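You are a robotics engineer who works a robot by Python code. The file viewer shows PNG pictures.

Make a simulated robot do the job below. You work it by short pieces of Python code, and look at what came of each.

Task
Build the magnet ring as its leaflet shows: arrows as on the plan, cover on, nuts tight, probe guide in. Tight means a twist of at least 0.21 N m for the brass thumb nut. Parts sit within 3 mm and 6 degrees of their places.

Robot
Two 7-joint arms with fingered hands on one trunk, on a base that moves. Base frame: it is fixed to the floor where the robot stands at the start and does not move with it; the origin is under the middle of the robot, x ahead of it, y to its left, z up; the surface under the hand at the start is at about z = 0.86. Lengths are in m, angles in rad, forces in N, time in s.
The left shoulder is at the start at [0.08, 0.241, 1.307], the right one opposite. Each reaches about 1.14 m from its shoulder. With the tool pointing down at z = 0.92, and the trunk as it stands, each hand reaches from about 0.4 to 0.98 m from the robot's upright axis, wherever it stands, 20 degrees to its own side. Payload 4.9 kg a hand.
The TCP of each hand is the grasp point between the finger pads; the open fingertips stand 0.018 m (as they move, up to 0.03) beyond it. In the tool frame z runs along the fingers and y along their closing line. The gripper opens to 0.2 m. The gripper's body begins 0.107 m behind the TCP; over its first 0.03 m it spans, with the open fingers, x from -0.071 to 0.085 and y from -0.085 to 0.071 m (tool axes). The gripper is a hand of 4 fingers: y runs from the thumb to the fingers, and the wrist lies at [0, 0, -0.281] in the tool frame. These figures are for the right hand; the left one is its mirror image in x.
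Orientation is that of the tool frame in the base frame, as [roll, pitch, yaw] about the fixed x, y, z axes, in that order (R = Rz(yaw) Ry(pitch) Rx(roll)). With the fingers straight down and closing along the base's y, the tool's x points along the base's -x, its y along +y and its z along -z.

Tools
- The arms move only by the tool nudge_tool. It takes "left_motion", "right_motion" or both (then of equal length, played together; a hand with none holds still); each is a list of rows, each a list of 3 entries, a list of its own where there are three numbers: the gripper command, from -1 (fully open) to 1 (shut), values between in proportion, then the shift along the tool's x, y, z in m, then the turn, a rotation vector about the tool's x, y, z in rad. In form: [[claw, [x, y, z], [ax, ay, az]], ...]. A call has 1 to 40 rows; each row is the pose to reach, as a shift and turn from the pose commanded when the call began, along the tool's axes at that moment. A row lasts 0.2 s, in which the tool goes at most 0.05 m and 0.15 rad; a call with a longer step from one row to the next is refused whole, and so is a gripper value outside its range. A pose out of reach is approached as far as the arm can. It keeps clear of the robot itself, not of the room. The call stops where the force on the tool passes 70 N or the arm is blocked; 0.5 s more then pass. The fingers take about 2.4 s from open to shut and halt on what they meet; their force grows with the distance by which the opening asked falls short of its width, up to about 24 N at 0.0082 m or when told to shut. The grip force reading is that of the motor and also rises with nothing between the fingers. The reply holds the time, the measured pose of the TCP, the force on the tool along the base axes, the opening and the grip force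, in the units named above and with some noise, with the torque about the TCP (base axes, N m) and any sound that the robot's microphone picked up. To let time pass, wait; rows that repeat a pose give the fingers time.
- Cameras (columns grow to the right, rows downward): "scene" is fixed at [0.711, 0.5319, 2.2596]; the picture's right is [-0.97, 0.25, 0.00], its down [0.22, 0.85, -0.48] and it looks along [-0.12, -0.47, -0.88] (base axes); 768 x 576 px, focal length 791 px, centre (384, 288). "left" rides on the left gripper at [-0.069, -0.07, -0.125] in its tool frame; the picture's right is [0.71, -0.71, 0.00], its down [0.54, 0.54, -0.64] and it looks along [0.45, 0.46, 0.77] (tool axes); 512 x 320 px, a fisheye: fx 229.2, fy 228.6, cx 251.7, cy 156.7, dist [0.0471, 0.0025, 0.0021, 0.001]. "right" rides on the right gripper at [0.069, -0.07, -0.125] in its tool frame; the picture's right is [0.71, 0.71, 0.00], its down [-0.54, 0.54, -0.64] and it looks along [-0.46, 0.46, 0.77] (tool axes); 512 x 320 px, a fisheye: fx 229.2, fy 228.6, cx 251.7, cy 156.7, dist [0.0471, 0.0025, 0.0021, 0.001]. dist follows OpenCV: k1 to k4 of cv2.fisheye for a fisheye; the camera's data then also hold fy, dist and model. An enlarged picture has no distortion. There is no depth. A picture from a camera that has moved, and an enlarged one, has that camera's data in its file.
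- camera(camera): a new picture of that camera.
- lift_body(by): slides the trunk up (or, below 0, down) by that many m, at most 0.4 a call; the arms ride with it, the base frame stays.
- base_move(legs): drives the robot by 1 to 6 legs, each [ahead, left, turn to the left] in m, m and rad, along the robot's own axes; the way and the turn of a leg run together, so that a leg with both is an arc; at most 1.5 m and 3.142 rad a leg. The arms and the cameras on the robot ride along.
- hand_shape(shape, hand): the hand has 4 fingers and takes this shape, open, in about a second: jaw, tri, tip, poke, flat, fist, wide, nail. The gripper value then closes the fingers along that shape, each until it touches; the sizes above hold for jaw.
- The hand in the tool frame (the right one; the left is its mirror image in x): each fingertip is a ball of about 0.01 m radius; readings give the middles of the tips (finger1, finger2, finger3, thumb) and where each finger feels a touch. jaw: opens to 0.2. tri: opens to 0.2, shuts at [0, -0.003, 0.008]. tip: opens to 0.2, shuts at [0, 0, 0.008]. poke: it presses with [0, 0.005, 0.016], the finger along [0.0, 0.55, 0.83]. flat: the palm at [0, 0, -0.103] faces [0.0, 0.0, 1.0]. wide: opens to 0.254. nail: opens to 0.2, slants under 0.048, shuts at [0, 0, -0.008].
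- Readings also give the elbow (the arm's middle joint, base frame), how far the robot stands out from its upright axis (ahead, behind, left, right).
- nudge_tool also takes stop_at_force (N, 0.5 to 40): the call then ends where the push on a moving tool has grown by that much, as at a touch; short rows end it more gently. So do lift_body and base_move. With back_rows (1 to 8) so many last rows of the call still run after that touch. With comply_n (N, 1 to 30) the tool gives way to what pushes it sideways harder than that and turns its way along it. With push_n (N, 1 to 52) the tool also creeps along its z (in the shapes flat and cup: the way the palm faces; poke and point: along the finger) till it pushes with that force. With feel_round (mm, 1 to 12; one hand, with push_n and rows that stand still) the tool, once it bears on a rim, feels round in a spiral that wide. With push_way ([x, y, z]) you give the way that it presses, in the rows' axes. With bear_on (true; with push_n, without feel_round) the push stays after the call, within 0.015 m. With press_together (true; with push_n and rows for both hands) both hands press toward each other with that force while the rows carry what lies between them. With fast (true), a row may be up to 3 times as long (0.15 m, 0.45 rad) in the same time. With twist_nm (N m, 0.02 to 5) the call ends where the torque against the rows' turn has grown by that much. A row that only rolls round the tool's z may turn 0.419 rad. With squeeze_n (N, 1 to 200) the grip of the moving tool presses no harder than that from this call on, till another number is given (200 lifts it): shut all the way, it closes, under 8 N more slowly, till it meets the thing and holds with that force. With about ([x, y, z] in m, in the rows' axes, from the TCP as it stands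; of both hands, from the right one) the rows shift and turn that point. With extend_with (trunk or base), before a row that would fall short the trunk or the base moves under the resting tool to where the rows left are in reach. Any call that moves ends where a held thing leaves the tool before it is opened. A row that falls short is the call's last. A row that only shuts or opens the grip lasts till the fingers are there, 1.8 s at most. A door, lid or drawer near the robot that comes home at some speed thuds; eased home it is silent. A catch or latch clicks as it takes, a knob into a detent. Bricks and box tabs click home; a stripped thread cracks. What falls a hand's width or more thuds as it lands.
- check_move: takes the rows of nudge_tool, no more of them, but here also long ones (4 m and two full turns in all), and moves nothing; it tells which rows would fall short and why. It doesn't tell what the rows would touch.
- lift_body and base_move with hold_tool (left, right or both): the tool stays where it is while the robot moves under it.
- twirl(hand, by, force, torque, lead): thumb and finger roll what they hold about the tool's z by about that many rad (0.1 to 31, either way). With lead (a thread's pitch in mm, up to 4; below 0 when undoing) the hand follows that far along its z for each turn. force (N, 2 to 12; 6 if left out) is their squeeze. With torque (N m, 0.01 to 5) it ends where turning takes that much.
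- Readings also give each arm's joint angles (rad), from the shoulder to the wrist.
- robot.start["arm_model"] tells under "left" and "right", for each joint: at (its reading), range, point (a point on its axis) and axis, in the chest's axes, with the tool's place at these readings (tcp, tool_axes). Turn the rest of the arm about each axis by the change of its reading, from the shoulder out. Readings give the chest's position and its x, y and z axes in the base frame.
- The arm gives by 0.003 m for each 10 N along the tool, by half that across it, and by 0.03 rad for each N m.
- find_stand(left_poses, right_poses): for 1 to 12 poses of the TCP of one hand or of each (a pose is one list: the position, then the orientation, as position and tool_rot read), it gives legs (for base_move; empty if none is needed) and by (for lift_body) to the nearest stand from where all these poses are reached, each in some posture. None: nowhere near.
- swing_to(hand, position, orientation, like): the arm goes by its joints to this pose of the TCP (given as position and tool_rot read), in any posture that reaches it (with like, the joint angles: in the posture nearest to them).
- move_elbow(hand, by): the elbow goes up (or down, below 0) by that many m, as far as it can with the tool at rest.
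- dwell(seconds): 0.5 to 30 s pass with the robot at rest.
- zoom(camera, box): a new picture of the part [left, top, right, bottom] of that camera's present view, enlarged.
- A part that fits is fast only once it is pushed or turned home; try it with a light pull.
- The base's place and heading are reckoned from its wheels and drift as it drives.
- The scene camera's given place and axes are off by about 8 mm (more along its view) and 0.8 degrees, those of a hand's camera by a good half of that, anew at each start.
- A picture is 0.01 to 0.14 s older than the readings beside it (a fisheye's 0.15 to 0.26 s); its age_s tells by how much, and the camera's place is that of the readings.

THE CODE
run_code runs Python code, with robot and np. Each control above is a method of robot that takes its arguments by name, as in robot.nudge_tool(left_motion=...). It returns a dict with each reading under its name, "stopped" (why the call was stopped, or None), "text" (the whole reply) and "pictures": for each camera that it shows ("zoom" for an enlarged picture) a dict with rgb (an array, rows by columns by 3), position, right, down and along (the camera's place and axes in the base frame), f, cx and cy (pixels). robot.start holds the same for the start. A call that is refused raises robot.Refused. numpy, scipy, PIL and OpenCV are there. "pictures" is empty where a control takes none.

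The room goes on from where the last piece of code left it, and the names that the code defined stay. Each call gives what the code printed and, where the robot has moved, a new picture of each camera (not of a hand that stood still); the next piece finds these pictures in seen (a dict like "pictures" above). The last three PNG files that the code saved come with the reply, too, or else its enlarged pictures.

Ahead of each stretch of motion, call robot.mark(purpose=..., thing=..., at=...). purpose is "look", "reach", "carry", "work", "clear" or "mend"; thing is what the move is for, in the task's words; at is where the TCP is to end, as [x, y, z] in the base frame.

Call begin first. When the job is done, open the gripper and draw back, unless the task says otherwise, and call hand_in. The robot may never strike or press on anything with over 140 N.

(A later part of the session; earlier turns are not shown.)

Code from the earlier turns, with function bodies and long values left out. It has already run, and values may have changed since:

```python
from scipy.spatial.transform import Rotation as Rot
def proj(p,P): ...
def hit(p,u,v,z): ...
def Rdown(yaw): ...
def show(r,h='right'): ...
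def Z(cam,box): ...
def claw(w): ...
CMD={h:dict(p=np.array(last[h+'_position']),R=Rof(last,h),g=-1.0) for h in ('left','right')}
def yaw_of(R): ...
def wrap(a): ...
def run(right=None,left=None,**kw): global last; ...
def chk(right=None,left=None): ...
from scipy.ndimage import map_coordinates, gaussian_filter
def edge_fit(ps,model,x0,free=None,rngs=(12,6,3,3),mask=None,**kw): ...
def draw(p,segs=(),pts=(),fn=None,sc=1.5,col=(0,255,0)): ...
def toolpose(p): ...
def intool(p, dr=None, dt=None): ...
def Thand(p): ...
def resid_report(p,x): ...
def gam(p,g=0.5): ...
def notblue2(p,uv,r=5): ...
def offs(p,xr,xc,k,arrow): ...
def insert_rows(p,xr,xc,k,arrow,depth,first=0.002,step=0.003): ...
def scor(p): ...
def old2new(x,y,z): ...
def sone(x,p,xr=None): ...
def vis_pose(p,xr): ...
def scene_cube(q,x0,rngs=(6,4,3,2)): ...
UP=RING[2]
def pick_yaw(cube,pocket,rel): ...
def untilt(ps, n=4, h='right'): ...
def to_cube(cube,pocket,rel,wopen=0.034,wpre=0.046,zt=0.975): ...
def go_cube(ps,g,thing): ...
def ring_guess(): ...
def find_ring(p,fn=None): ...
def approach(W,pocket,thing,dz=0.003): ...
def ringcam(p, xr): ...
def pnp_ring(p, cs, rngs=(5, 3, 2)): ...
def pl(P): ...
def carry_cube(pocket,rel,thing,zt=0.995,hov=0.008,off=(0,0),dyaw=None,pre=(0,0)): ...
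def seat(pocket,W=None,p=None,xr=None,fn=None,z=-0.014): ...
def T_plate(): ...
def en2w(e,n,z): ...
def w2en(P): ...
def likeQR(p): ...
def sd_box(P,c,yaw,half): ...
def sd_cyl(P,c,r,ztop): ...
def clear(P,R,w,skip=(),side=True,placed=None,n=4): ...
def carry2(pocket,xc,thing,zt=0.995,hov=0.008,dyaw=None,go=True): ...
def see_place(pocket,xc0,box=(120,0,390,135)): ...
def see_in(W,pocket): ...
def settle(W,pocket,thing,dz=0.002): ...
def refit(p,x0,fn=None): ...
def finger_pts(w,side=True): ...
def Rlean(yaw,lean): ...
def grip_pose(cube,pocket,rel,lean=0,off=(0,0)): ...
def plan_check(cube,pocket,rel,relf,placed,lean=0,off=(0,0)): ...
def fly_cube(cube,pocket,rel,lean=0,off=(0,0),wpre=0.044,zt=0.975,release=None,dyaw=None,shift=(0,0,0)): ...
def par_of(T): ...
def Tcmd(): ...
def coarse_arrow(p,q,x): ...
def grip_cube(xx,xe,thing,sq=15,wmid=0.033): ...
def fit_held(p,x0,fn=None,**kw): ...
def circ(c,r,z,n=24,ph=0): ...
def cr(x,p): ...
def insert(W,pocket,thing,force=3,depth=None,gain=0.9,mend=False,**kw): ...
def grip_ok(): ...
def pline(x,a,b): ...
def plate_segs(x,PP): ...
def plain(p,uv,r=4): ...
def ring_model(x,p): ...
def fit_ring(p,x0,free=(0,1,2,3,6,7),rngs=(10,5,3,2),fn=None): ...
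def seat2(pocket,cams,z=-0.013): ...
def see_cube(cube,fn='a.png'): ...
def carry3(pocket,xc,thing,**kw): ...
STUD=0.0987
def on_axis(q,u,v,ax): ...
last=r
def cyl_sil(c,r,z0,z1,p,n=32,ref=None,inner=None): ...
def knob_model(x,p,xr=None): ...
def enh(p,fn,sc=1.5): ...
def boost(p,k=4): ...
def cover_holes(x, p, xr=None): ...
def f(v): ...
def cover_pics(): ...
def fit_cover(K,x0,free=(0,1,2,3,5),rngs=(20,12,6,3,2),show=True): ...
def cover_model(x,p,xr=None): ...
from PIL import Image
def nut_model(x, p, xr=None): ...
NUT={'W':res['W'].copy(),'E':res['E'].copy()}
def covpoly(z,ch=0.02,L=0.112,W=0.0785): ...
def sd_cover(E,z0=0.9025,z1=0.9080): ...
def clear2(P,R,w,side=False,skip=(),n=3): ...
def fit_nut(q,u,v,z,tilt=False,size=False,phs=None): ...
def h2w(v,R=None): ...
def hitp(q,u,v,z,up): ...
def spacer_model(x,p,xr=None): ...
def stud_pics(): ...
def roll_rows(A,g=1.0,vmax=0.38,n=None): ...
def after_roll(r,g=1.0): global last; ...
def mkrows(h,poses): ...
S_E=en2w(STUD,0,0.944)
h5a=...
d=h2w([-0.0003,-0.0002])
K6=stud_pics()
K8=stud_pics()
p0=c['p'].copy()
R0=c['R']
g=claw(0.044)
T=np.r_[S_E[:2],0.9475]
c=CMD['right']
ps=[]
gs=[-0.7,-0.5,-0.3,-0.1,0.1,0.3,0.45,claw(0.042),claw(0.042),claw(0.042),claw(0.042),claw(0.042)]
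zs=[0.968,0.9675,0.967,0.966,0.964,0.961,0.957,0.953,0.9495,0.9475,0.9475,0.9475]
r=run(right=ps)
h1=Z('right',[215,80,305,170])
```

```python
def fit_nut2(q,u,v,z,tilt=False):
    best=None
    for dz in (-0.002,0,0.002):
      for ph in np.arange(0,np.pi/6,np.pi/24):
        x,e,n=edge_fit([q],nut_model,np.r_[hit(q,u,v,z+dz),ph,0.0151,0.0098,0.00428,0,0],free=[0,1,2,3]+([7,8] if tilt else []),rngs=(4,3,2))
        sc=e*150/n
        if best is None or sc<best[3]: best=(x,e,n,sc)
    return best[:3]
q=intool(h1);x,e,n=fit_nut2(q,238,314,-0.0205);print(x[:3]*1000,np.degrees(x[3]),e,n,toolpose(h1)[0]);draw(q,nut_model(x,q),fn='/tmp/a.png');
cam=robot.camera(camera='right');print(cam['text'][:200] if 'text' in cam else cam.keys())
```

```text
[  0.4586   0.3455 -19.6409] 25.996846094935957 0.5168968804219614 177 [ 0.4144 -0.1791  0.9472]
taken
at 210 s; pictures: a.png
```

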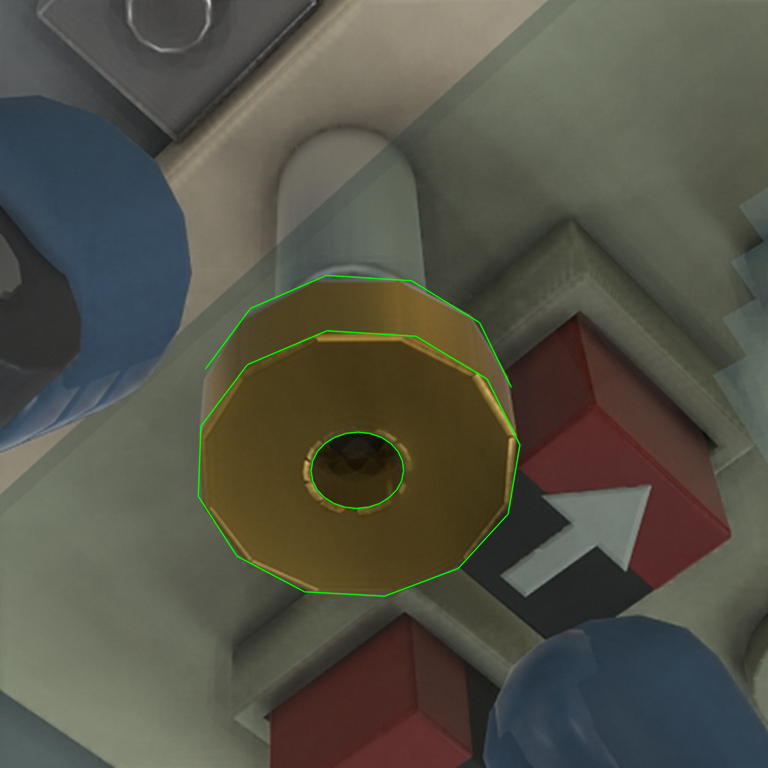

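```python
c=CMD['right'];p0=c['p'].copy();d=h2w([0.0004,0.0003])
ps=[(np.r_[(p0+d)[:2],p0[2]-dz],c['R'],claw(0.040)) for dz in (0.004,0.010,0.015,0.017,0.017)]
r=run(right=ps,stop_at_force=5);show(r)
def nutpic(z0=-0.003,fn='/tmp/a.png'):
    h=Z('right',[215,85,305,175]);q=intool(h);u,v=proj(q,[0,0,z0])[0];x,e,n=fit_nut2(q,u,v,z0);print('nut',np.round(x[:3]*1000,2),round(np.degrees(x[3]),1),round(e,2),n,toolpose(h)[0]);draw(q,nut_model(x,q),fn=fn);return x,h
x,h=nutpic()
```

```text
t 211.3 stopped None
  position [0.4149, -0.1826, 0.9311]
  tool_rot [3.135, -0.001, 1.951]
  force [0.5, 0.7, -0.5]
  moment [0.0, -0.01, 0.0]
  width 0.0401
  grip_force 0.2
  fingertips [[0.145, -0.0001, -0.0117], [-0.0004, 0.0284, 0.0078], [-0.1461, 0.0008, -0.014], [-0.0004, -0.0292, 0.0078]]
  joint angles [0.871, 1.018, -1.789, 1.986, 0.979, -1.607, -0.431]
nut [-0.7  -0.5  -3.05] 28.2 0.61 131 [ 0.4142 -0.18    0.9301]
at 211 s; pictures: scene, right, a.png
```

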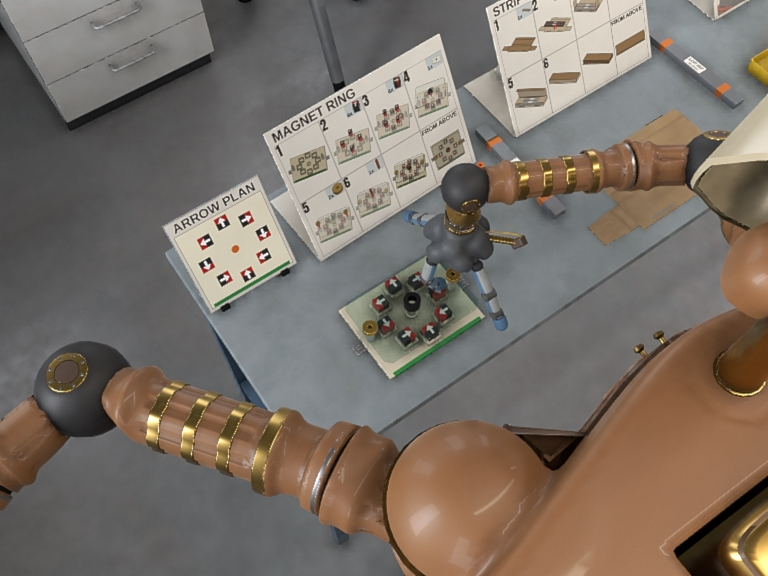

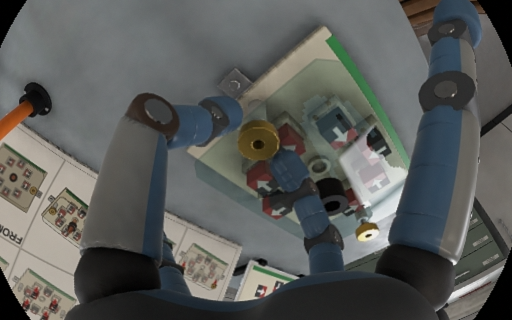

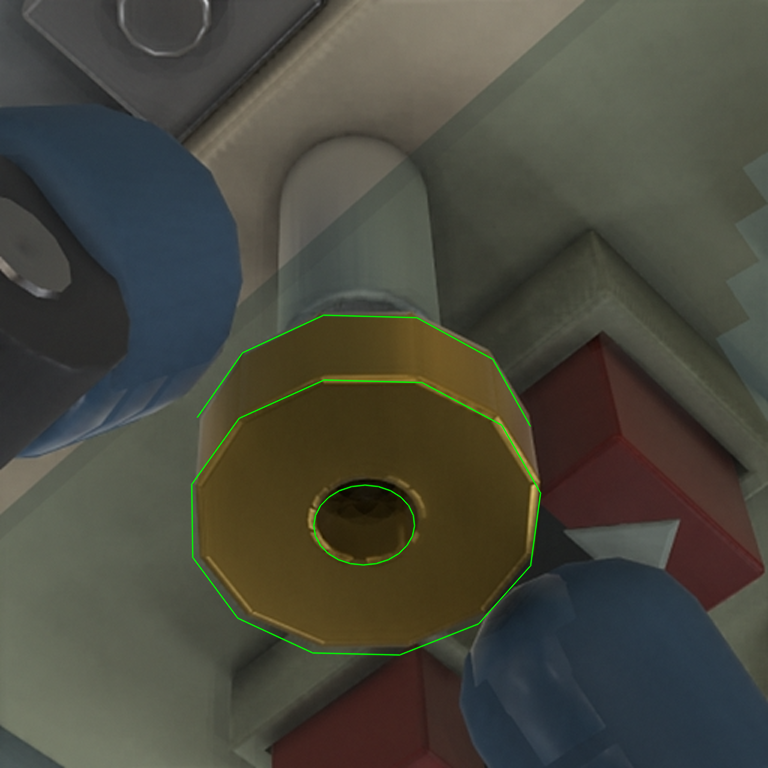

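```python
robot.mark(purpose='work',thing='brass thumb nut',at=[float(S_E[0]),float(S_E[1]),0.924])
t0=last['t']
r=robot.twirl(hand='right',by=6.3,force=6,torque=0.3,lead=0.8);last=r;show(r);print(r['t']-t0);print([l for l in r['text'].split('\n') if not l.startswith(('left','right_','chest'))])
def nut_height(h,ax,zs=0.9025):
    pass
x2,h2=nutpic(-0.004)
```

```text
t 273.9 stopped None
  position [0.4148, -0.1811, 0.9294]
  tool_rot [-3.111, -0.012, -0.616]
  force [-0.4, 0.2, 1.0]
  moment [-0.04, 0.02, 0.0]
  width 0.0366
  grip_force 0.1
  fingertips [[0.146, 0.0006, -0.0126], [-0.0004, 0.0284, 0.0078], [-0.1455, -0.0002, -0.0128], [-0.0008, -0.0287, 0.0079]]
  joint angles [0.894, 0.438, -1.356, 1.984, 0.513, -2.014, 1.66]
62.599999999999966
['t: 273.9', 'trunk travel left (down, up): [-0.478, 0.362]', 'robot x, y, heading: [0.3445, 0.3837, -1.211]', 'stands out: [0.69, 0.3, 1.009, 0.45]', 'fingers rolled: 4.695', 'strokes: 9']
nut [ 0.16  0.6  -4.07] 10.1 0.36 69 [ 0.4146 -0.1806  0.9283]
at 274 s; pictures: scene, right, a.png
```

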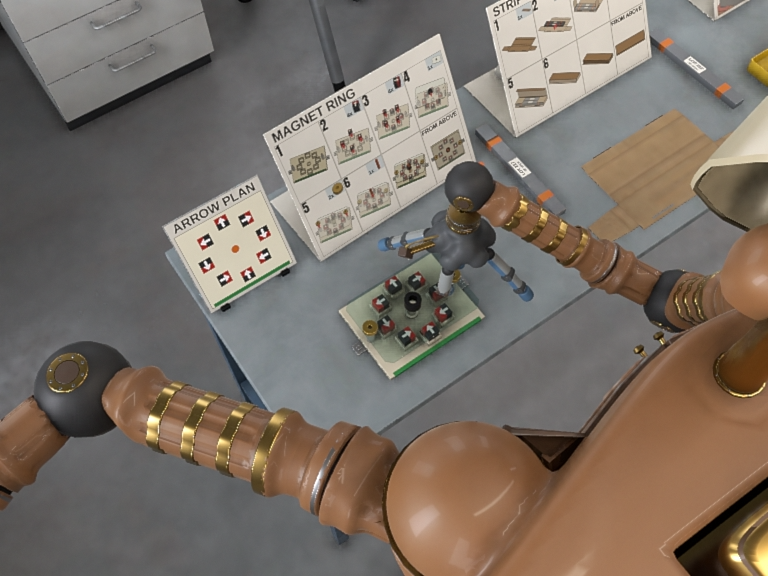

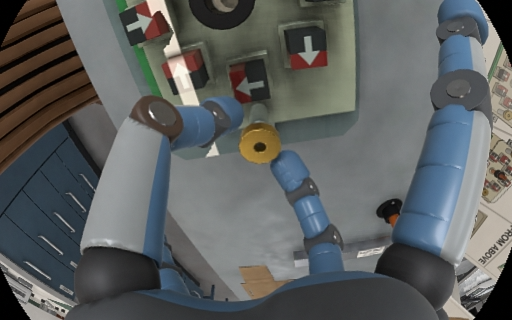

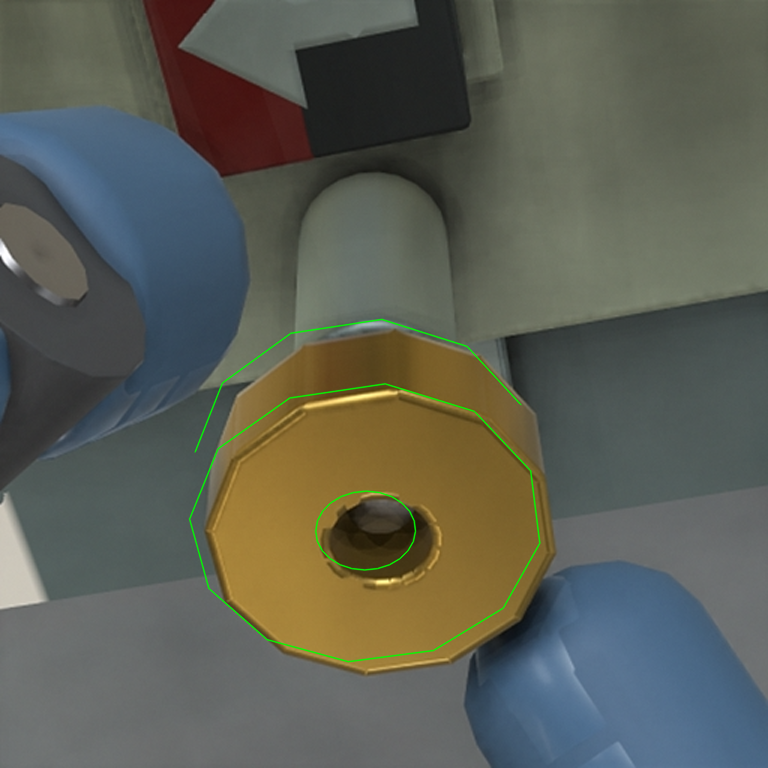

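```python
print(r['text']);print([k for k in r])
print(toolpose(h2))
q=intool(h2);x,e,n=fit_nut2(q,254,359,-0.003);print(x[:3]*1000,np.degrees(x[3]),e,n)
x,e,n=edge_fit([q],nut_model,x,free=[0,1,2,3,7,8],rngs=(4,3,2));print(x*1000,e,n);draw(q,nut_model(x,q),fn='/tmp/a.png')
s=Z('scene',[345,235,545,385]);Image.fromarray(s['rgb']).save('/tmp/b.png')
```

```text
t: 273.9
left_position: [1.2747, 0.4145, 1.1296]
left_tool_rot: [-3.138, -0.006, -1.856]
left_force: [0.2, 0.9, 0.1]
left_mean force: [0.12, -0.07, 0.01]
left_moment: [0.03, 0.01, -0.04]
left_width: 0.1998
left_grip_force: 0.1
left_shape: jaw
left_fingertips: [[-0.1099, 0.0003, 0.0077], [0.0001, 0.1102, 0.0076], [0.11, 0.0007, 0.0077], [0.0001, -0.1101, 0.0085]]
left_joint angles: [0.513, 1.511, 1.607, 1.548, -1.503, -1.536, 2.005]
left_elbow: [0.9671, 0.138, 1.4301]
right_position: [0.4148, -0.1811, 0.9294]
right_tool_rot: [-3.111, -0.012, -0.616]
right_force: [-0.4, 0.2, 1.0]
right_mean force: [0.24, -0.57, -0.01]
right_moment: [-0.04, 0.02, 0.0]
right_width: 0.0366
right_grip_force: 0.1
right_shape: tip
right_fingertips: [[0.146, 0.0006, -0.0126], [-0.0004, 0.0284, 0.0078], [-0.1455, -0.0002, -0.0128], [-0.0008, -0.0287, 0.0079]]
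right_joint angles: [0.894, 0.438, -1.356, 1.984, 0.513, -2.014, 1.66]
right_elbow: [0.0795, 0.032, 1.0596]
trunk travel left (down, up): [-0.478, 0.362]
robot x, y, heading: [0.3445, 0.3837, -1.211]
stands out: [0.69, 0.3, 1.009, 0.45]
chest position: [0.3492, 0.3796, 1.4605]
chest axes: [[0.351, -0.9364, -0.0036], [0.9364, 0.351, -0.0019], [0.0031, -0.0027, 1.0]]
fingers rolled: 4.695
strokes: 9
['stopped', 'text', 't', 'left_position', 'left_tool_rot', 'left_force', 'left_mean force', 'left_moment', 'left_width', 'left_grip_force', 'left_shape', 'left_fingertips', 'left_joint angles', 'left_elbow', 'right_position', 'right_tool_rot', 'right_force', 'right_mean force', 'right_moment', 'right_width', 'right_grip_force', 'right_shape', 'right_fingertips', 'right_joint angles', 'right_elbow', 'trunk travel left (down, up)', 'robot x, y, heading', 'stands out', 'chest position', 'chest axes', 'fingers rolled', 'strokes', 'pictures']
(array([ 0.4146, -0.1806,  0.9283]), array([[ 0.8157, -0.5778,  0.0285],
       [-0.5784, -0.8156,  0.0183],
       [ 0.0127, -0.0314, -0.9994]]))
[-0.644   1.6951 -2.9575] 12.718565035918758 0.5841480991940244 201
[ -0.333    1.8661  -3.3499 198.1819  15.1      9.8      4.28    17.8356
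  15.637 ] 0.6093217338509533 200
at 274 s; pictures: a.png, b.png
```

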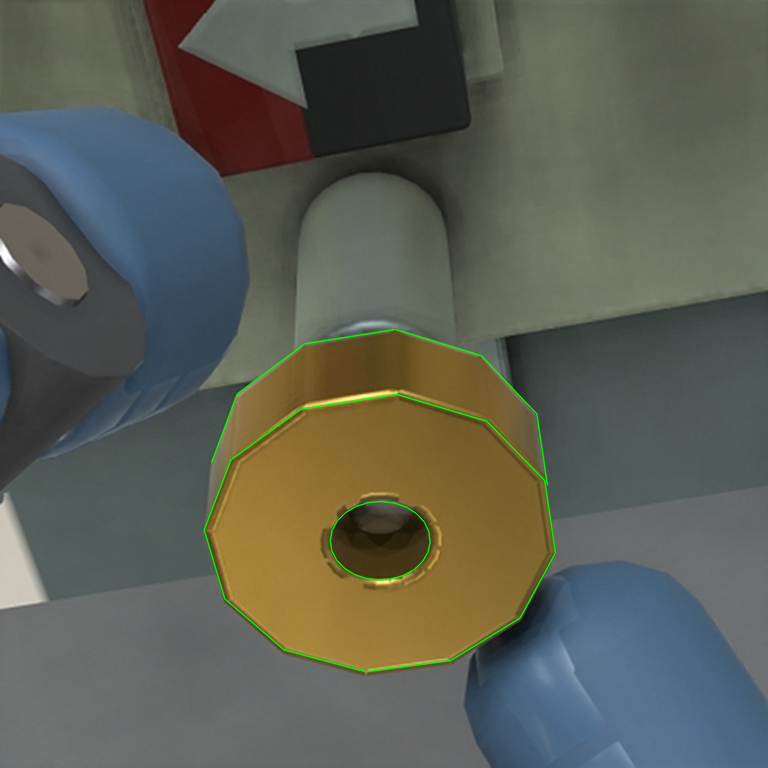

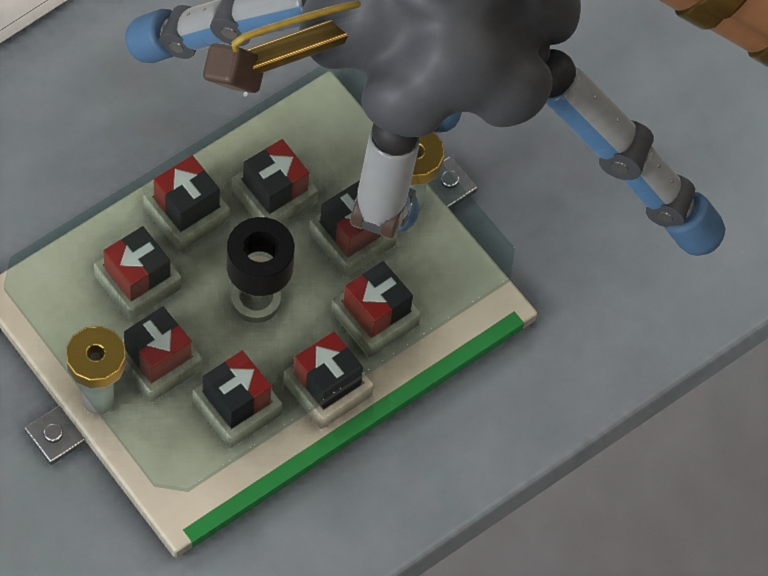

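```python
import time
t_,Rm=toolpose(h2);Rr=Rot.from_euler('xyz',r['right_tool_rot']).as_matrix()
Rm=Rot.from_matrix([Rm,Rr]).mean().as_matrix()
CMD['right']=dict(p=np.array([0.4147,-0.1808,0.9288]),R=Rm,g=claw(0.038))
c=CMD['right'];y0=yaw_of(Rm);R1=Rdown(y0);print(np.degrees(wrap(y0-UP)))
stud=c['p']+h2w([-0.0005,0.0017],R1);print(w2en(stud))
rv=Rot.from_matrix(Rm.T@R1).as_rotvec()
ps=[(np.r_[c['p'][:2]+(stud[:2]-c['p'][:2])*s,z],Rm@Rot.from_rotvec(rv*s).as_matrix(),claw(0.046)) for s,z in ((0.2,0.934),(0.6,0.947),(0.9,0.961),(1,0.968))]
robot.mark(purpose='mend',thing='brass thumb nut',at=[float(stud[0]),float(stud[1]),0.968])
r=run(right=ps);print(r['t'],r['right_position'],r['right_tool_rot'])
r=robot.hand_shape(shape='jaw',hand='right');CMD['right']['g']=-1.0;print(r['t'],r['right_fingertips'])
A=np.radians(135)-wrap(y0-UP);print(A)
def rolls(A,n,g0,g1=None,ramp=0.2):
    c=CMD['right'];g1=g0 if g1 is None else g1
    t=np.linspace(0,1,1001);v=np.minimum(1,np.minimum(t,1-t)/ramp);f=np.cumsum(v);f=(f-f[0])/(f[-1]-f[0])
    a=A*np.interp(np.arange(1,n+1)/n,t,f);return a
c=CMD['right'];a=rolls(A,15,0)
ps=[(c['p'],Rdown(y0+v),-1+(claw(0.042)+1)*min(1,(i+1)/9)) for i,v in enumerate(a)]
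ps+=[(np.r_[c['p'][:2],z],ps[-1][1],claw(0.042)) for z in (0.963,0.954,0.9465,0.944,0.944,0.944)]
print(np.abs(np.diff(np.r_[0,a])).max(),chk(right=ps))
```

```text
-146.91632819995192
[0.0998 0.0014 0.9288]
275.2 [0.4146, -0.183, 0.9653] [3.137, -0.005, -0.623]
276.1 [[0.1103, -0.0004, 0.0081], [-0.0002, 0.1086, 0.0087], [-0.1109, -0.0003, 0.0076], [-0.0003, -0.1077, 0.0092]]
4.9203681422221
0.41003067851850883 every row is in reach
right fingertips at the last pose, as now bent (base frame): [[0.37, -0.284, 0.935], [0.314, -0.139, 0.934], [0.458, -0.082, 0.935], [0.514, -0.227, 0.934]]
at 276 s; pictures: scene, right
```

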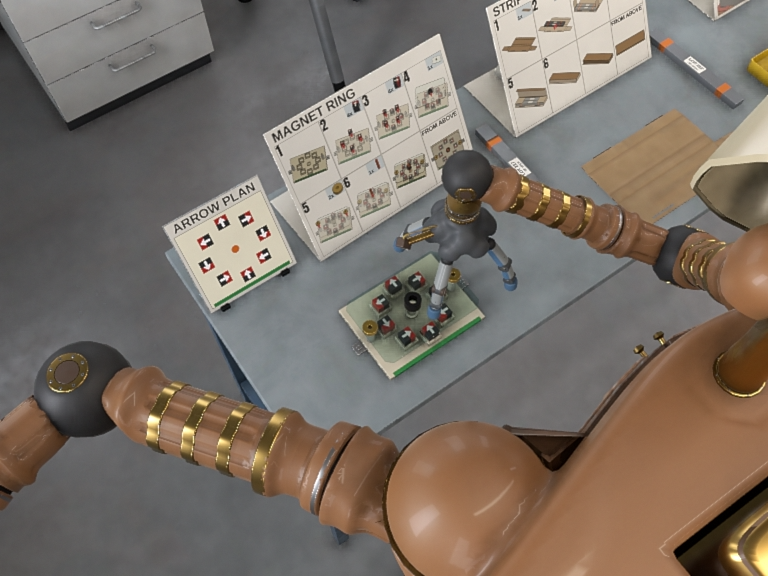

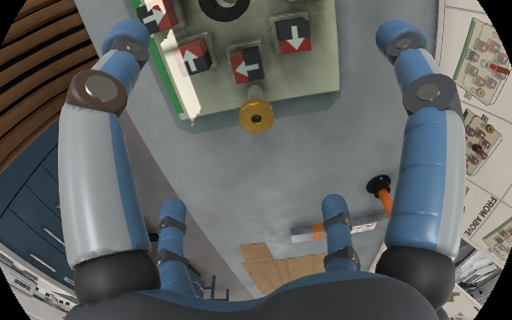

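```python
def find_nut(z0,box=(215,75,305,175),fn='/tmp/a.png',tilt=False,uv=None):
    h=Z('right',box);q=intool(h);im=h['rgb'].astype(float)
    u0,v0=proj(q,[0,0,z0])[0] if uv is None else uv
    best=None
    for dx in (-0.0015,0,0.0015):
      for dy in (-0.0015,0,0.0015):
        for ph in np.arange(0,np.pi/6,np.pi/18):
            x,e,n=edge_fit([q],nut_model,np.r_[hit(q,u0,v0,z0)+[dx,dy,0],ph,0.0151,0.0098,0.00428,0,0],free=[0,1,2,3],rngs=(6,3,2))
            sc=e*(150/max(n,1))**2
            if best is None or sc<best[3]: best=(x,e,n,sc)
    x,e,n=best[:3]
    if fn: draw(q,nut_model(x,q),fn=fn)
    print('nut',np.round(x[:3]*1000,2),round(np.degrees(x[3])%30,1),round(e,2),n,'tcp',toolpose(h)[0],'z axis',toolpose(h)[1][:,2]);return x,h
t0=time.time();x,h=find_nut(-0.041,box=(222,85,292,155));print(time.time()-t0)
```

```text
nut [  0.52   0.07 -41.07] 11.9 0.34 222 tcp [ 0.4144 -0.1816  0.9665] z axis [-0.0009 -0.0061 -1.    ]
12.337954998016357
at 276 s; pictures: a.png
```

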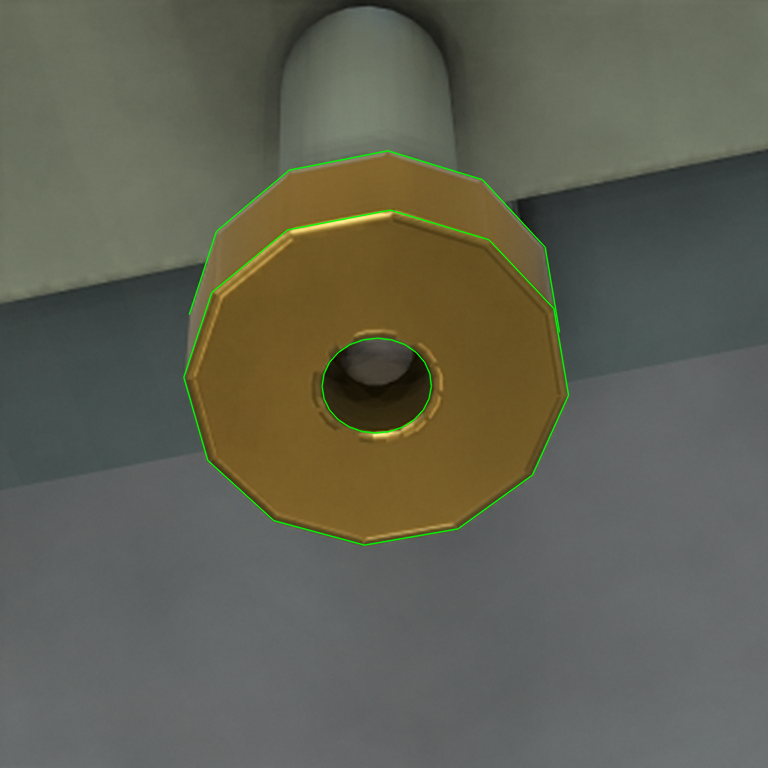

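```python
c=CMD['right'];y0=yaw_of(c['R']);pc=c['p']+h2w([0.0003,0.0])
ps=[(c['p'],Rdown(y0+v),-1+(claw(0.042)+1)*min(1,(i+1)/9)) for i,v in enumerate(a)]
ps+=[(np.r_[pc[:2],z],ps[-1][1],claw(0.042)) for z in (0.963,0.952,0.941,0.9335,0.930,0.930,0.930)]
robot.mark(purpose='reach',thing='brass thumb nut',at=[float(S_E[0]),float(S_E[1]),0.929])
t0=r['t'];r=run(right=ps);show(r);print(r['t']-t0,r.get('right_touch'),r['right_elbow']);print([l for l in r['text'].split('\n') if 'allow' in l])
x,h=find_nut(-0.003,box=(222,105,296,179))
```

```text
t 280.7 stopped None
  position [0.414, -0.1827, 0.928]
  tool_rot [-3.14, -0.003, -1.984]
  force [0.4, -0.1, 0.5]
  moment [0.02, 0.05, 0.02]
  width 0.0414
  grip_force 0.1
  fingertips [[0.0313, -0.0002, 0.0083], [0.0005, 0.031, 0.0082], [-0.0305, -0.0002, 0.0082], [0.0003, -0.0296, 0.0075]]
  joint angles [0.686, 1.473, -2.093, 1.986, 1.239, -1.143, -2.539]
4.599999999999966 None [0.0408, -0.2089, 1.3989]
["right joints allow a turn about the tool's z of: [6.109, -0.524]"]
nut [ 2.07  0.68 -3.69] 29.4 0.34 220 tcp [ 0.4129 -0.1836  0.9292] z axis [ 0.0002 -0.003  -1.    ]
at 281 s; pictures: scene, right, a.png
```

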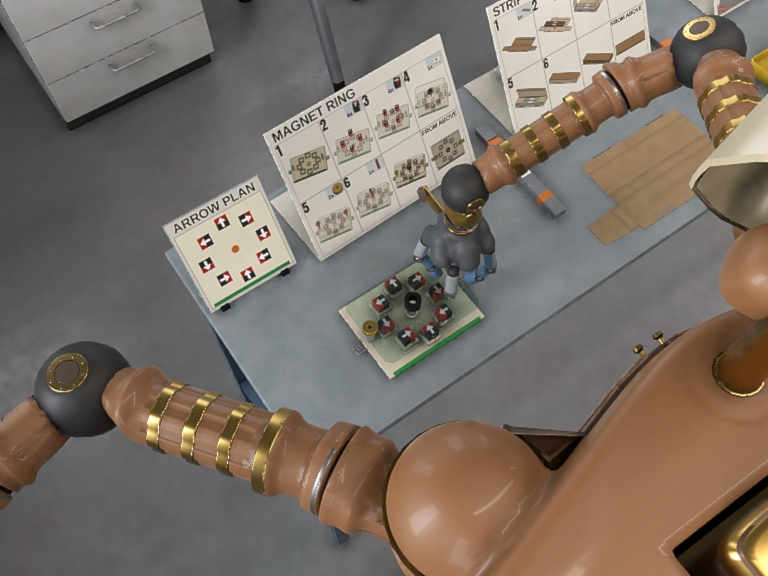

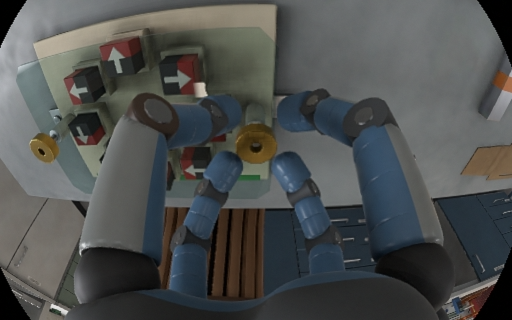

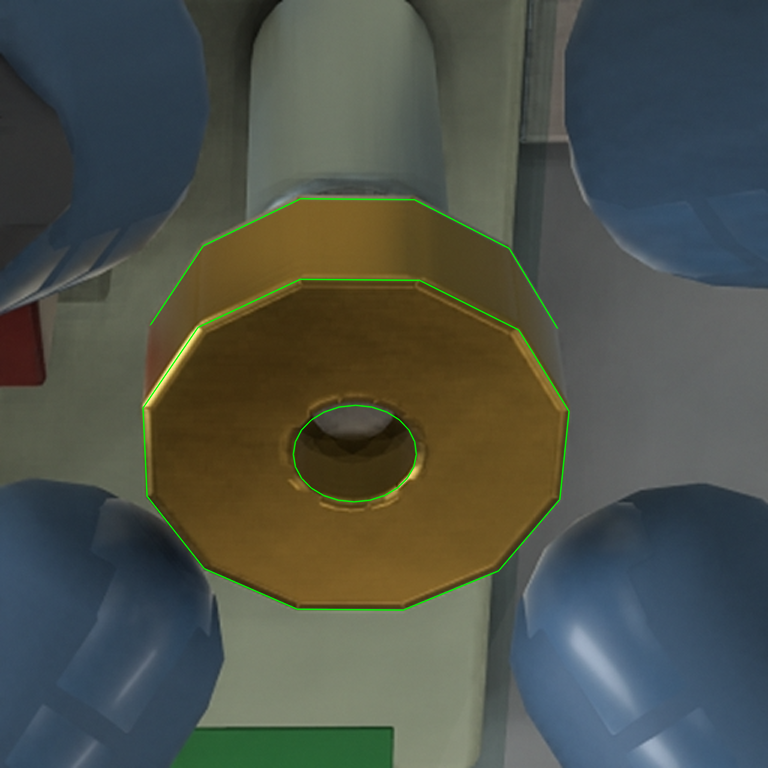

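```python
def grip(dh=(0,0),dz=0,sq=8):
    c=CMD['right'];p=c['p']+h2w(dh)+[0,0,dz]
    r=run(right=[(p,c['R'],claw(0.034)),(p,c['R'],1.0),(p,c['R'],1.0)],squeeze_n=sq);return r
def rows_roll(A,n,g,ramp=0.14):
    t=np.linspace(0,1,1001);v=np.minimum(1,np.minimum(t,1-t)/ramp);f=np.cumsum(v);f=(f-f[0])/(f[-1]-f[0])
    return [[g,[0,0,0],[0,0,float(v)]] for v in A*np.interp(np.arange(1,n+1)/n,t,f)]
def brief(r,tag=''):
    print(tag,'t',r['t'],'stop',r['stopped'],'pos',r['right_position'],'rot',r['right_tool_rot'],'F',r['right_force'],'M',r['right_moment'],'w',r['right_width'],'g',r['right_grip_force'],'touch',len(r.get('right_touch') or []),'elb',r['right_elbow'][2],[l for l in r['text'].split('\n') if l.startswith(('sound','heard','mic'))])
def stroke(A,n=None,tw=0.2,push=1.5):
    n=n or int(np.ceil(A/0.41/0.86));c=dict(CMD['right'])
    r=robot.nudge_tool(right_motion=rows_roll(A,n,1.0),push_n=push,comply_n=3,twist_nm=tw);after_roll(r)
    if not r['stopped']: CMD['right']['R']=Rdown(yaw_of(c['R'])-A)
    return r
robot.mark(purpose='work',thing='brass thumb nut',at=[float(S_E[0]),float(S_E[1]),0.923])
print(robot.check_move(right_motion=rows_roll(5.6,16,1.0))['text'])
r=grip((0.0017,0.0005));brief(r,'grip');print(r.get('right_touch'))
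if len(r.get('right_touch') or [])==4:
    r=stroke(5.6);brief(r,'stroke');print(r['right_joint angles'])
    x,h=find_nut(-0.003,box=(222,105,296,179))
```

```text
every row is in reach
right fingertips at the last pose, as now bent (base frame): [[0.422, -0.213, 0.921], [0.384, -0.191, 0.921], [0.406, -0.154, 0.921], [0.443, -0.175, 0.921]]
grip t 282.4 stop None pos [0.4147, -0.181, 0.9275] rot [-3.14, -0.002, -1.984] F [1.1, 0.9, 0.9] M [-0.01, -0.03, -0.04] w 0.0232 g 5.5 touch 4 elb 1.3914 []
[[0.0139, -0.001, 0.0081], [0.0009, 0.0135, 0.008], [-0.0139, 0.0012, 0.0068], [-0.0001, -0.0152, 0.0087]]
stroke t 287.7 stop None pos [0.4149, -0.1814, 0.9266] rot [3.138, -0.004, -1.3] F [-2.8, -1.7, 1.8] M [0.01, 0.0, 0.03] w 0.0228 g 8.4 touch 4 elb 1.0577 []
[0.866, 0.431, -1.346, 1.984, 0.468, -2.033, 2.342]
nut [ 0.29  0.82 -3.18] 2.0 0.53 162 tcp [ 0.4138 -0.1821  0.9268] z axis [-0.0019 -0.0052 -1.    ]
at 288 s; pictures: scene, right, a.png
```

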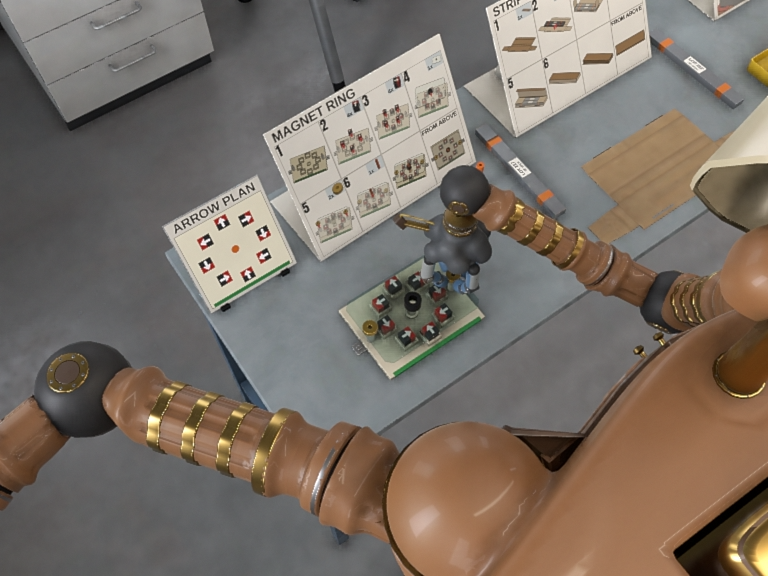

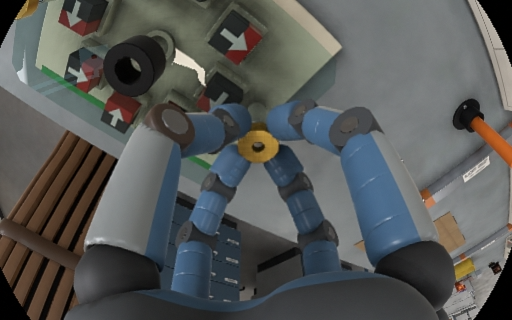

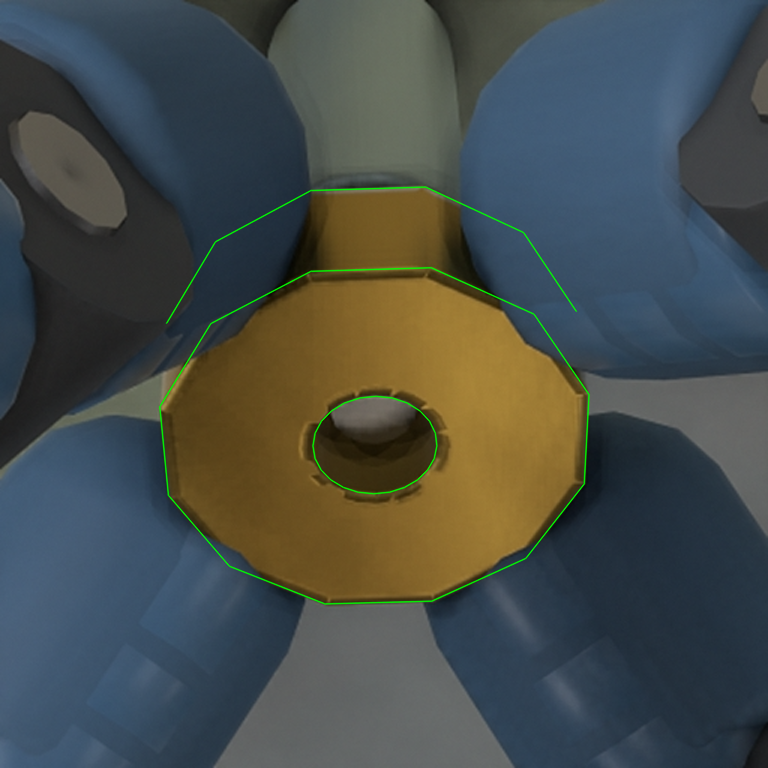

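```python
def back(A,dxy=(0,0),dz=0.0,w=0.040,close=True,sq=8):
    c=CMD['right'];p=c['p'].copy();y0=yaw_of(c['R']);g=claw(w);n=int(np.ceil(A/0.41/0.86))
    a=[-r_[2][2] for r_ in rows_roll(-A,n,g)]
    pu=p+[0,0,max(dz,0)]
    ps=[(p,c['R'],g)]+([(pu,c['R'],g)] if dz>0 else [])+[(pu,Rdown(y0+v),g) for v in a]
    R1=ps[-1][1];p1=p+[dxy[0],dxy[1],dz]
    ps+=[(p1,R1,claw(0.034)),(p1,R1,1.0),(p1,R1,1.0)] if close else [(p1,R1,g)]*3
    return run(right=ps,squeeze_n=sq)
r=back(5.6,(0.0,0.0008));brief(r,'back');print(r['right_fingertips'])
x,h=find_nut(-0.003,box=(222,105,296,179),fn='/tmp/a.png')
if len(r.get('right_touch') or [])==4 and np.hypot(*x[:2])<0.002:
    r=stroke(5.6);brief(r,'stroke')
    x,h=find_nut(-0.003,box=(222,105,296,179),fn='/tmp/b.png')
```

```text
back t 294.1 stop None pos [0.4141, -0.1804, 0.9262] rot [3.141, -0.003, -1.989] F [-1.3, -0.3, -0.1] M [-0.01, 0.01, 0.0] w 0.036 g 5.4 touch 4 elb 1.4086 []
[[0.0231, 0.0001, 0.006], [0.0, 0.0219, 0.0046], [-0.0221, 0.0005, 0.0053], [-0.0008, -0.0239, 0.0061]]
nut [-0.52  0.21 -2.77] 23.0 0.59 194 tcp [ 0.4138 -0.1802  0.9271] z axis [-0.0011 -0.0054 -1.    ]
stroke t 299.3 stop None pos [0.4143, -0.1817, 0.9242] rot [-3.14, -0.002, -1.309] F [-2.7, -1.1, 1.6] M [-0.04, 0.04, 0.03] w 0.0355 g 7.6 touch 4 elb 1.0556 []
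nut [ 1.89  1.92 -4.54] 26.8 0.45 133 tcp [ 0.4136 -0.1825  0.9235] z axis [ 0.0023 -0.0013 -1.    ]
at 299 s; pictures: scene, right, a.png, b.png
```

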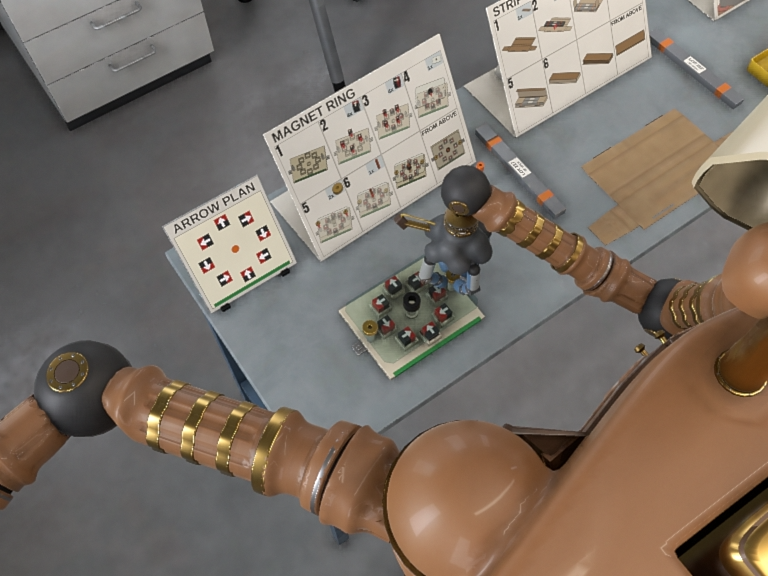

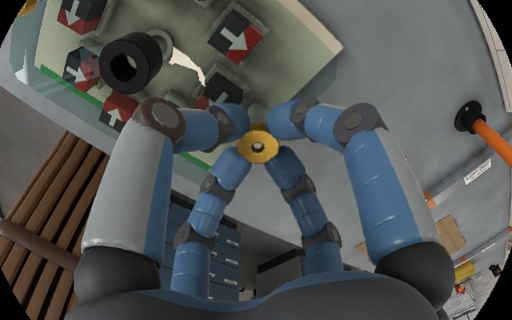

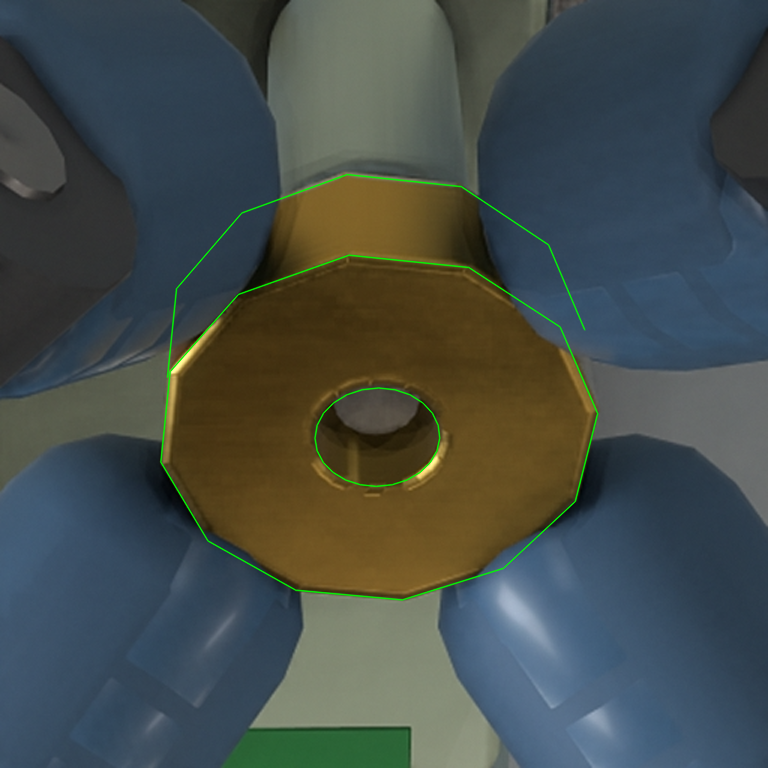

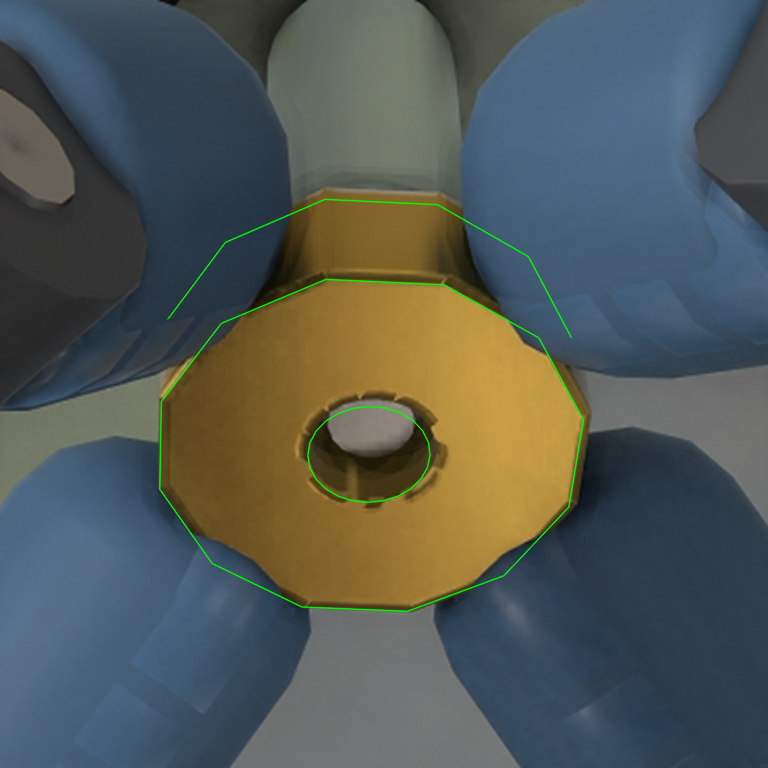

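```python
def foot_model(x,p,xr=None):
    xr=x if xr is None else xr
    v=p['position'][:2]-xr[:2];a0=np.arctan2(v[1],v[0]);t=np.linspace(a0-1.25,a0+1.25,13)
    P=np.c_[x[0]+0.0078*np.cos(t),x[1]+0.0078*np.sin(t),np.full(13,x[2])];return np.array(list(zip(P[:-1],P[1:])))
def nut_state(z0=-0.003,H0=0.053,fn='/tmp/a.png'):
    h=Z('right',[216,90,300,174]);q=intool(h);up=(toolpose(h)[1]@Rdown(0).T).T@[0,0,1]
    u0,v0=proj(q,[0,0,z0])[0];cands=[]
    for dx in (-0.0012,0.0012):
      for dy in (-0.0012,0.0012):
        for ph in np.arange(0,np.pi/6,np.pi/18):
            x,e,n=edge_fit([q],nut_model,np.r_[hit(q,u0,v0,z0)+[dx,dy,0.001],ph,0.0151,0.0098,0.00428,0,0],free=[0,1,2,3],rngs=(6,3,2));cands.append((e*(150/max(n,1))**2,x,e,n))
    _,x,e,n=min(cands,key=lambda c:c[0])
    best=None
    for H in np.arange(H0-0.006,H0+0.006,0.0015):
        f,e2,n2=edge_fit([q],foot_model,x[:3]-up*H,free=[2],rngs=(4,2),thr=2)
        if n2>8 and (best is None or e2/n2<best[1]/best[2]): best=(f,e2,n2)
    f=best[0];H=x[2]-f[2]
    print('nut',np.round(x[:3]*1000,2),'ph',round(np.degrees(x[3])%30,1),round(e,2),n,'| top over plate',round(H*1000,2),'tcp over plate',round(-f[2]*1000,2),round(best[1],2),best[2],'tcp',toolpose(h)[0])
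    if fn: draw(q,np.r_[nut_model(x,q),foot_model(f,q)],fn=fn)
    return x,H,h
x,H,h=nut_state()
# the same measure for the spacer top, from the hover picture
qa=intool(h5a);up=(toolpose(h5a)[1]@Rdown(0).T).T@[0,0,1];A=hitp(qa,260,318,-0.0407,up);f,e2,n2=edge_fit([qa],foot_model,A-up*0.0325,free=[2],rngs=(6,3),thr=2);print('spacer height',(A[2]-f[2])*1000,e2,n2)
```

```text
nut [ 1.75  1.77 -4.32] ph 25.9 0.38 114 | top over plate 54.66 tcp over plate 58.98 0.07 15 tcp [ 0.4136 -0.1825  0.9235]
spacer height 31.093276502124677 0.6936778268407782 24
at 299 s; pictures: a.png
```

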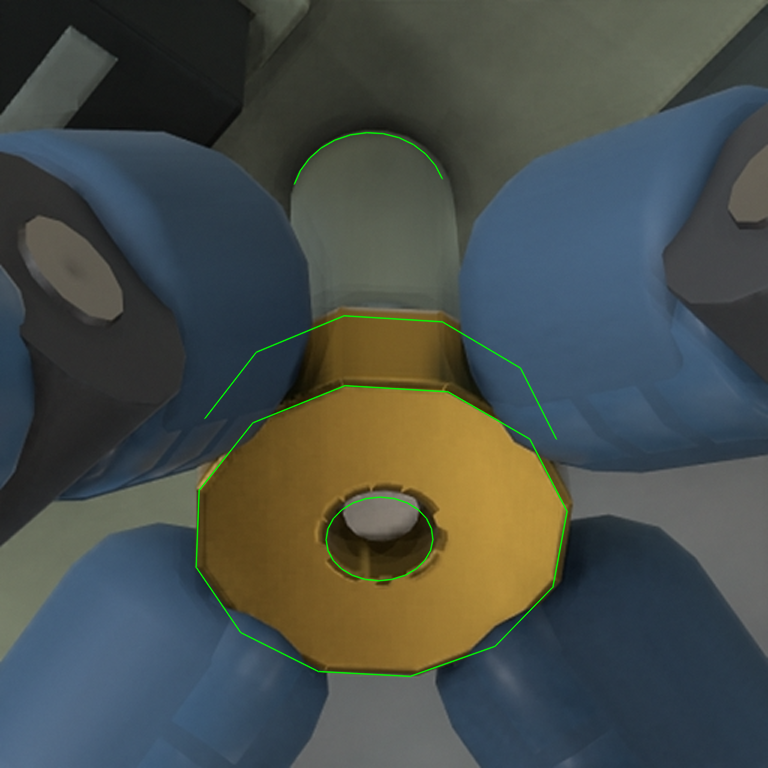

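```python
def gold(q):
    im=gaussian_filter(q['rgb'].astype(float),(0.8,0.8,0));ch=(im[:,:,0]-im[:,:,2])/(im[:,:,0]+im[:,:,2]+8)
    m=np.clip((ch-0.03)/0.22,0,1)*255;o=dict(q);o['rgb']=np.repeat(m[:,:,None],3,2).astype(np.uint8);return o
def nut_sil(x,p,xr=None):
    xr=x if xr is None else xr
    def V(x):
        a=x[3]+np.arange(13)*np.pi/6;L=np.c_[x[4]*np.cos(a),x[4]*np.sin(a),np.zeros(13)];return L+x[:3],L-[0,0,x[5]]+x[:3]
    T,B=V(x);Tr,Br=V(xr);S=[]
    for i in range(12):
        m=(Tr[i]+Tr[i+1])/2;n=m-xr[:3];S.append((B[i],B[i+1]) if (p['position']-m)@n>0 else (T[i],T[i+1]))
    return np.array(S)
def nut_state(z0=-0.003,H0=0.053,fn='/tmp/a.png',h=None,held=True):
    h=Z('right',[216,90,300,174]) if h is None else h;q=intool(h);G=gold(q);up=(toolpose(h)[1]@Rdown(0).T).T@[0,0,1]
    u0,v0=proj(q,[0,0,z0])[0];cands=[]
    def mask(p,uv):
        if not held: return True
        d=(np.array(uv)-[u0,v0-22]);a=np.degrees(np.arctan2(d[1],d[0]))%90;return a<17 or a>73
    for ph in np.arange(0,np.pi/6,np.pi/24):
        x,e,n=edge_fit([G],nut_sil,np.r_[hit(q,u0,v0,z0),ph,0.0151,0.0098,0.00428,0,0],free=[0,1,2,3],rngs=(14,7,3),mask=mask,step=3,thr=8);cands.append((e*(80/max(n,1))**2,x,e,n))
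    _,x,e,n=min(cands,key=lambda c:c[0]);best=None
    for H in np.arange(H0-0.006,H0+0.006,0.0015):
        f,e2,n2=edge_fit([q],foot_model,x[:3]-up*H,free=[2],rngs=(4,2),thr=2)
        if n2>8 and (best is None or n2>best[2] or (n2==best[2] and e2<best[1])): best=(f,e2,n2)
    f=best[0];H=x[2]-f[2]
    print('nut',np.round(x[:3]*1000,2),'ph',round(np.degrees(x[3])%30,1),round(e,2),n,'| top over plate',round(H*1000,2),'tcp over plate',round(-f[2]*1000,2),round(best[1],2),best[2],'tcp',toolpose(h)[0])
    if fn: draw(q,np.r_[nut_model(x,q),foot_model(f,q)],fn=fn)
    return x,H,h
x,H,h=nut_state(h=h)
_=nut_state(h=h1,z0=-0.02,H0=0.057,fn='/tmp/b.png',held=False)
```

```text
nut [-0.19  0.01 -1.49] ph 27.4 0.1 71 | top over plate 52.82 tcp over plate 54.31 0.15 24 tcp [ 0.4136 -0.1825  0.9235]
nut [  1.01   0.99 -20.55] ph 0.7 0.29 191 | top over plate 55.85 tcp over plate 76.4 0.12 24 tcp [ 0.4144 -0.1791  0.9472]
at 299 s; pictures: a.png, b.png
```

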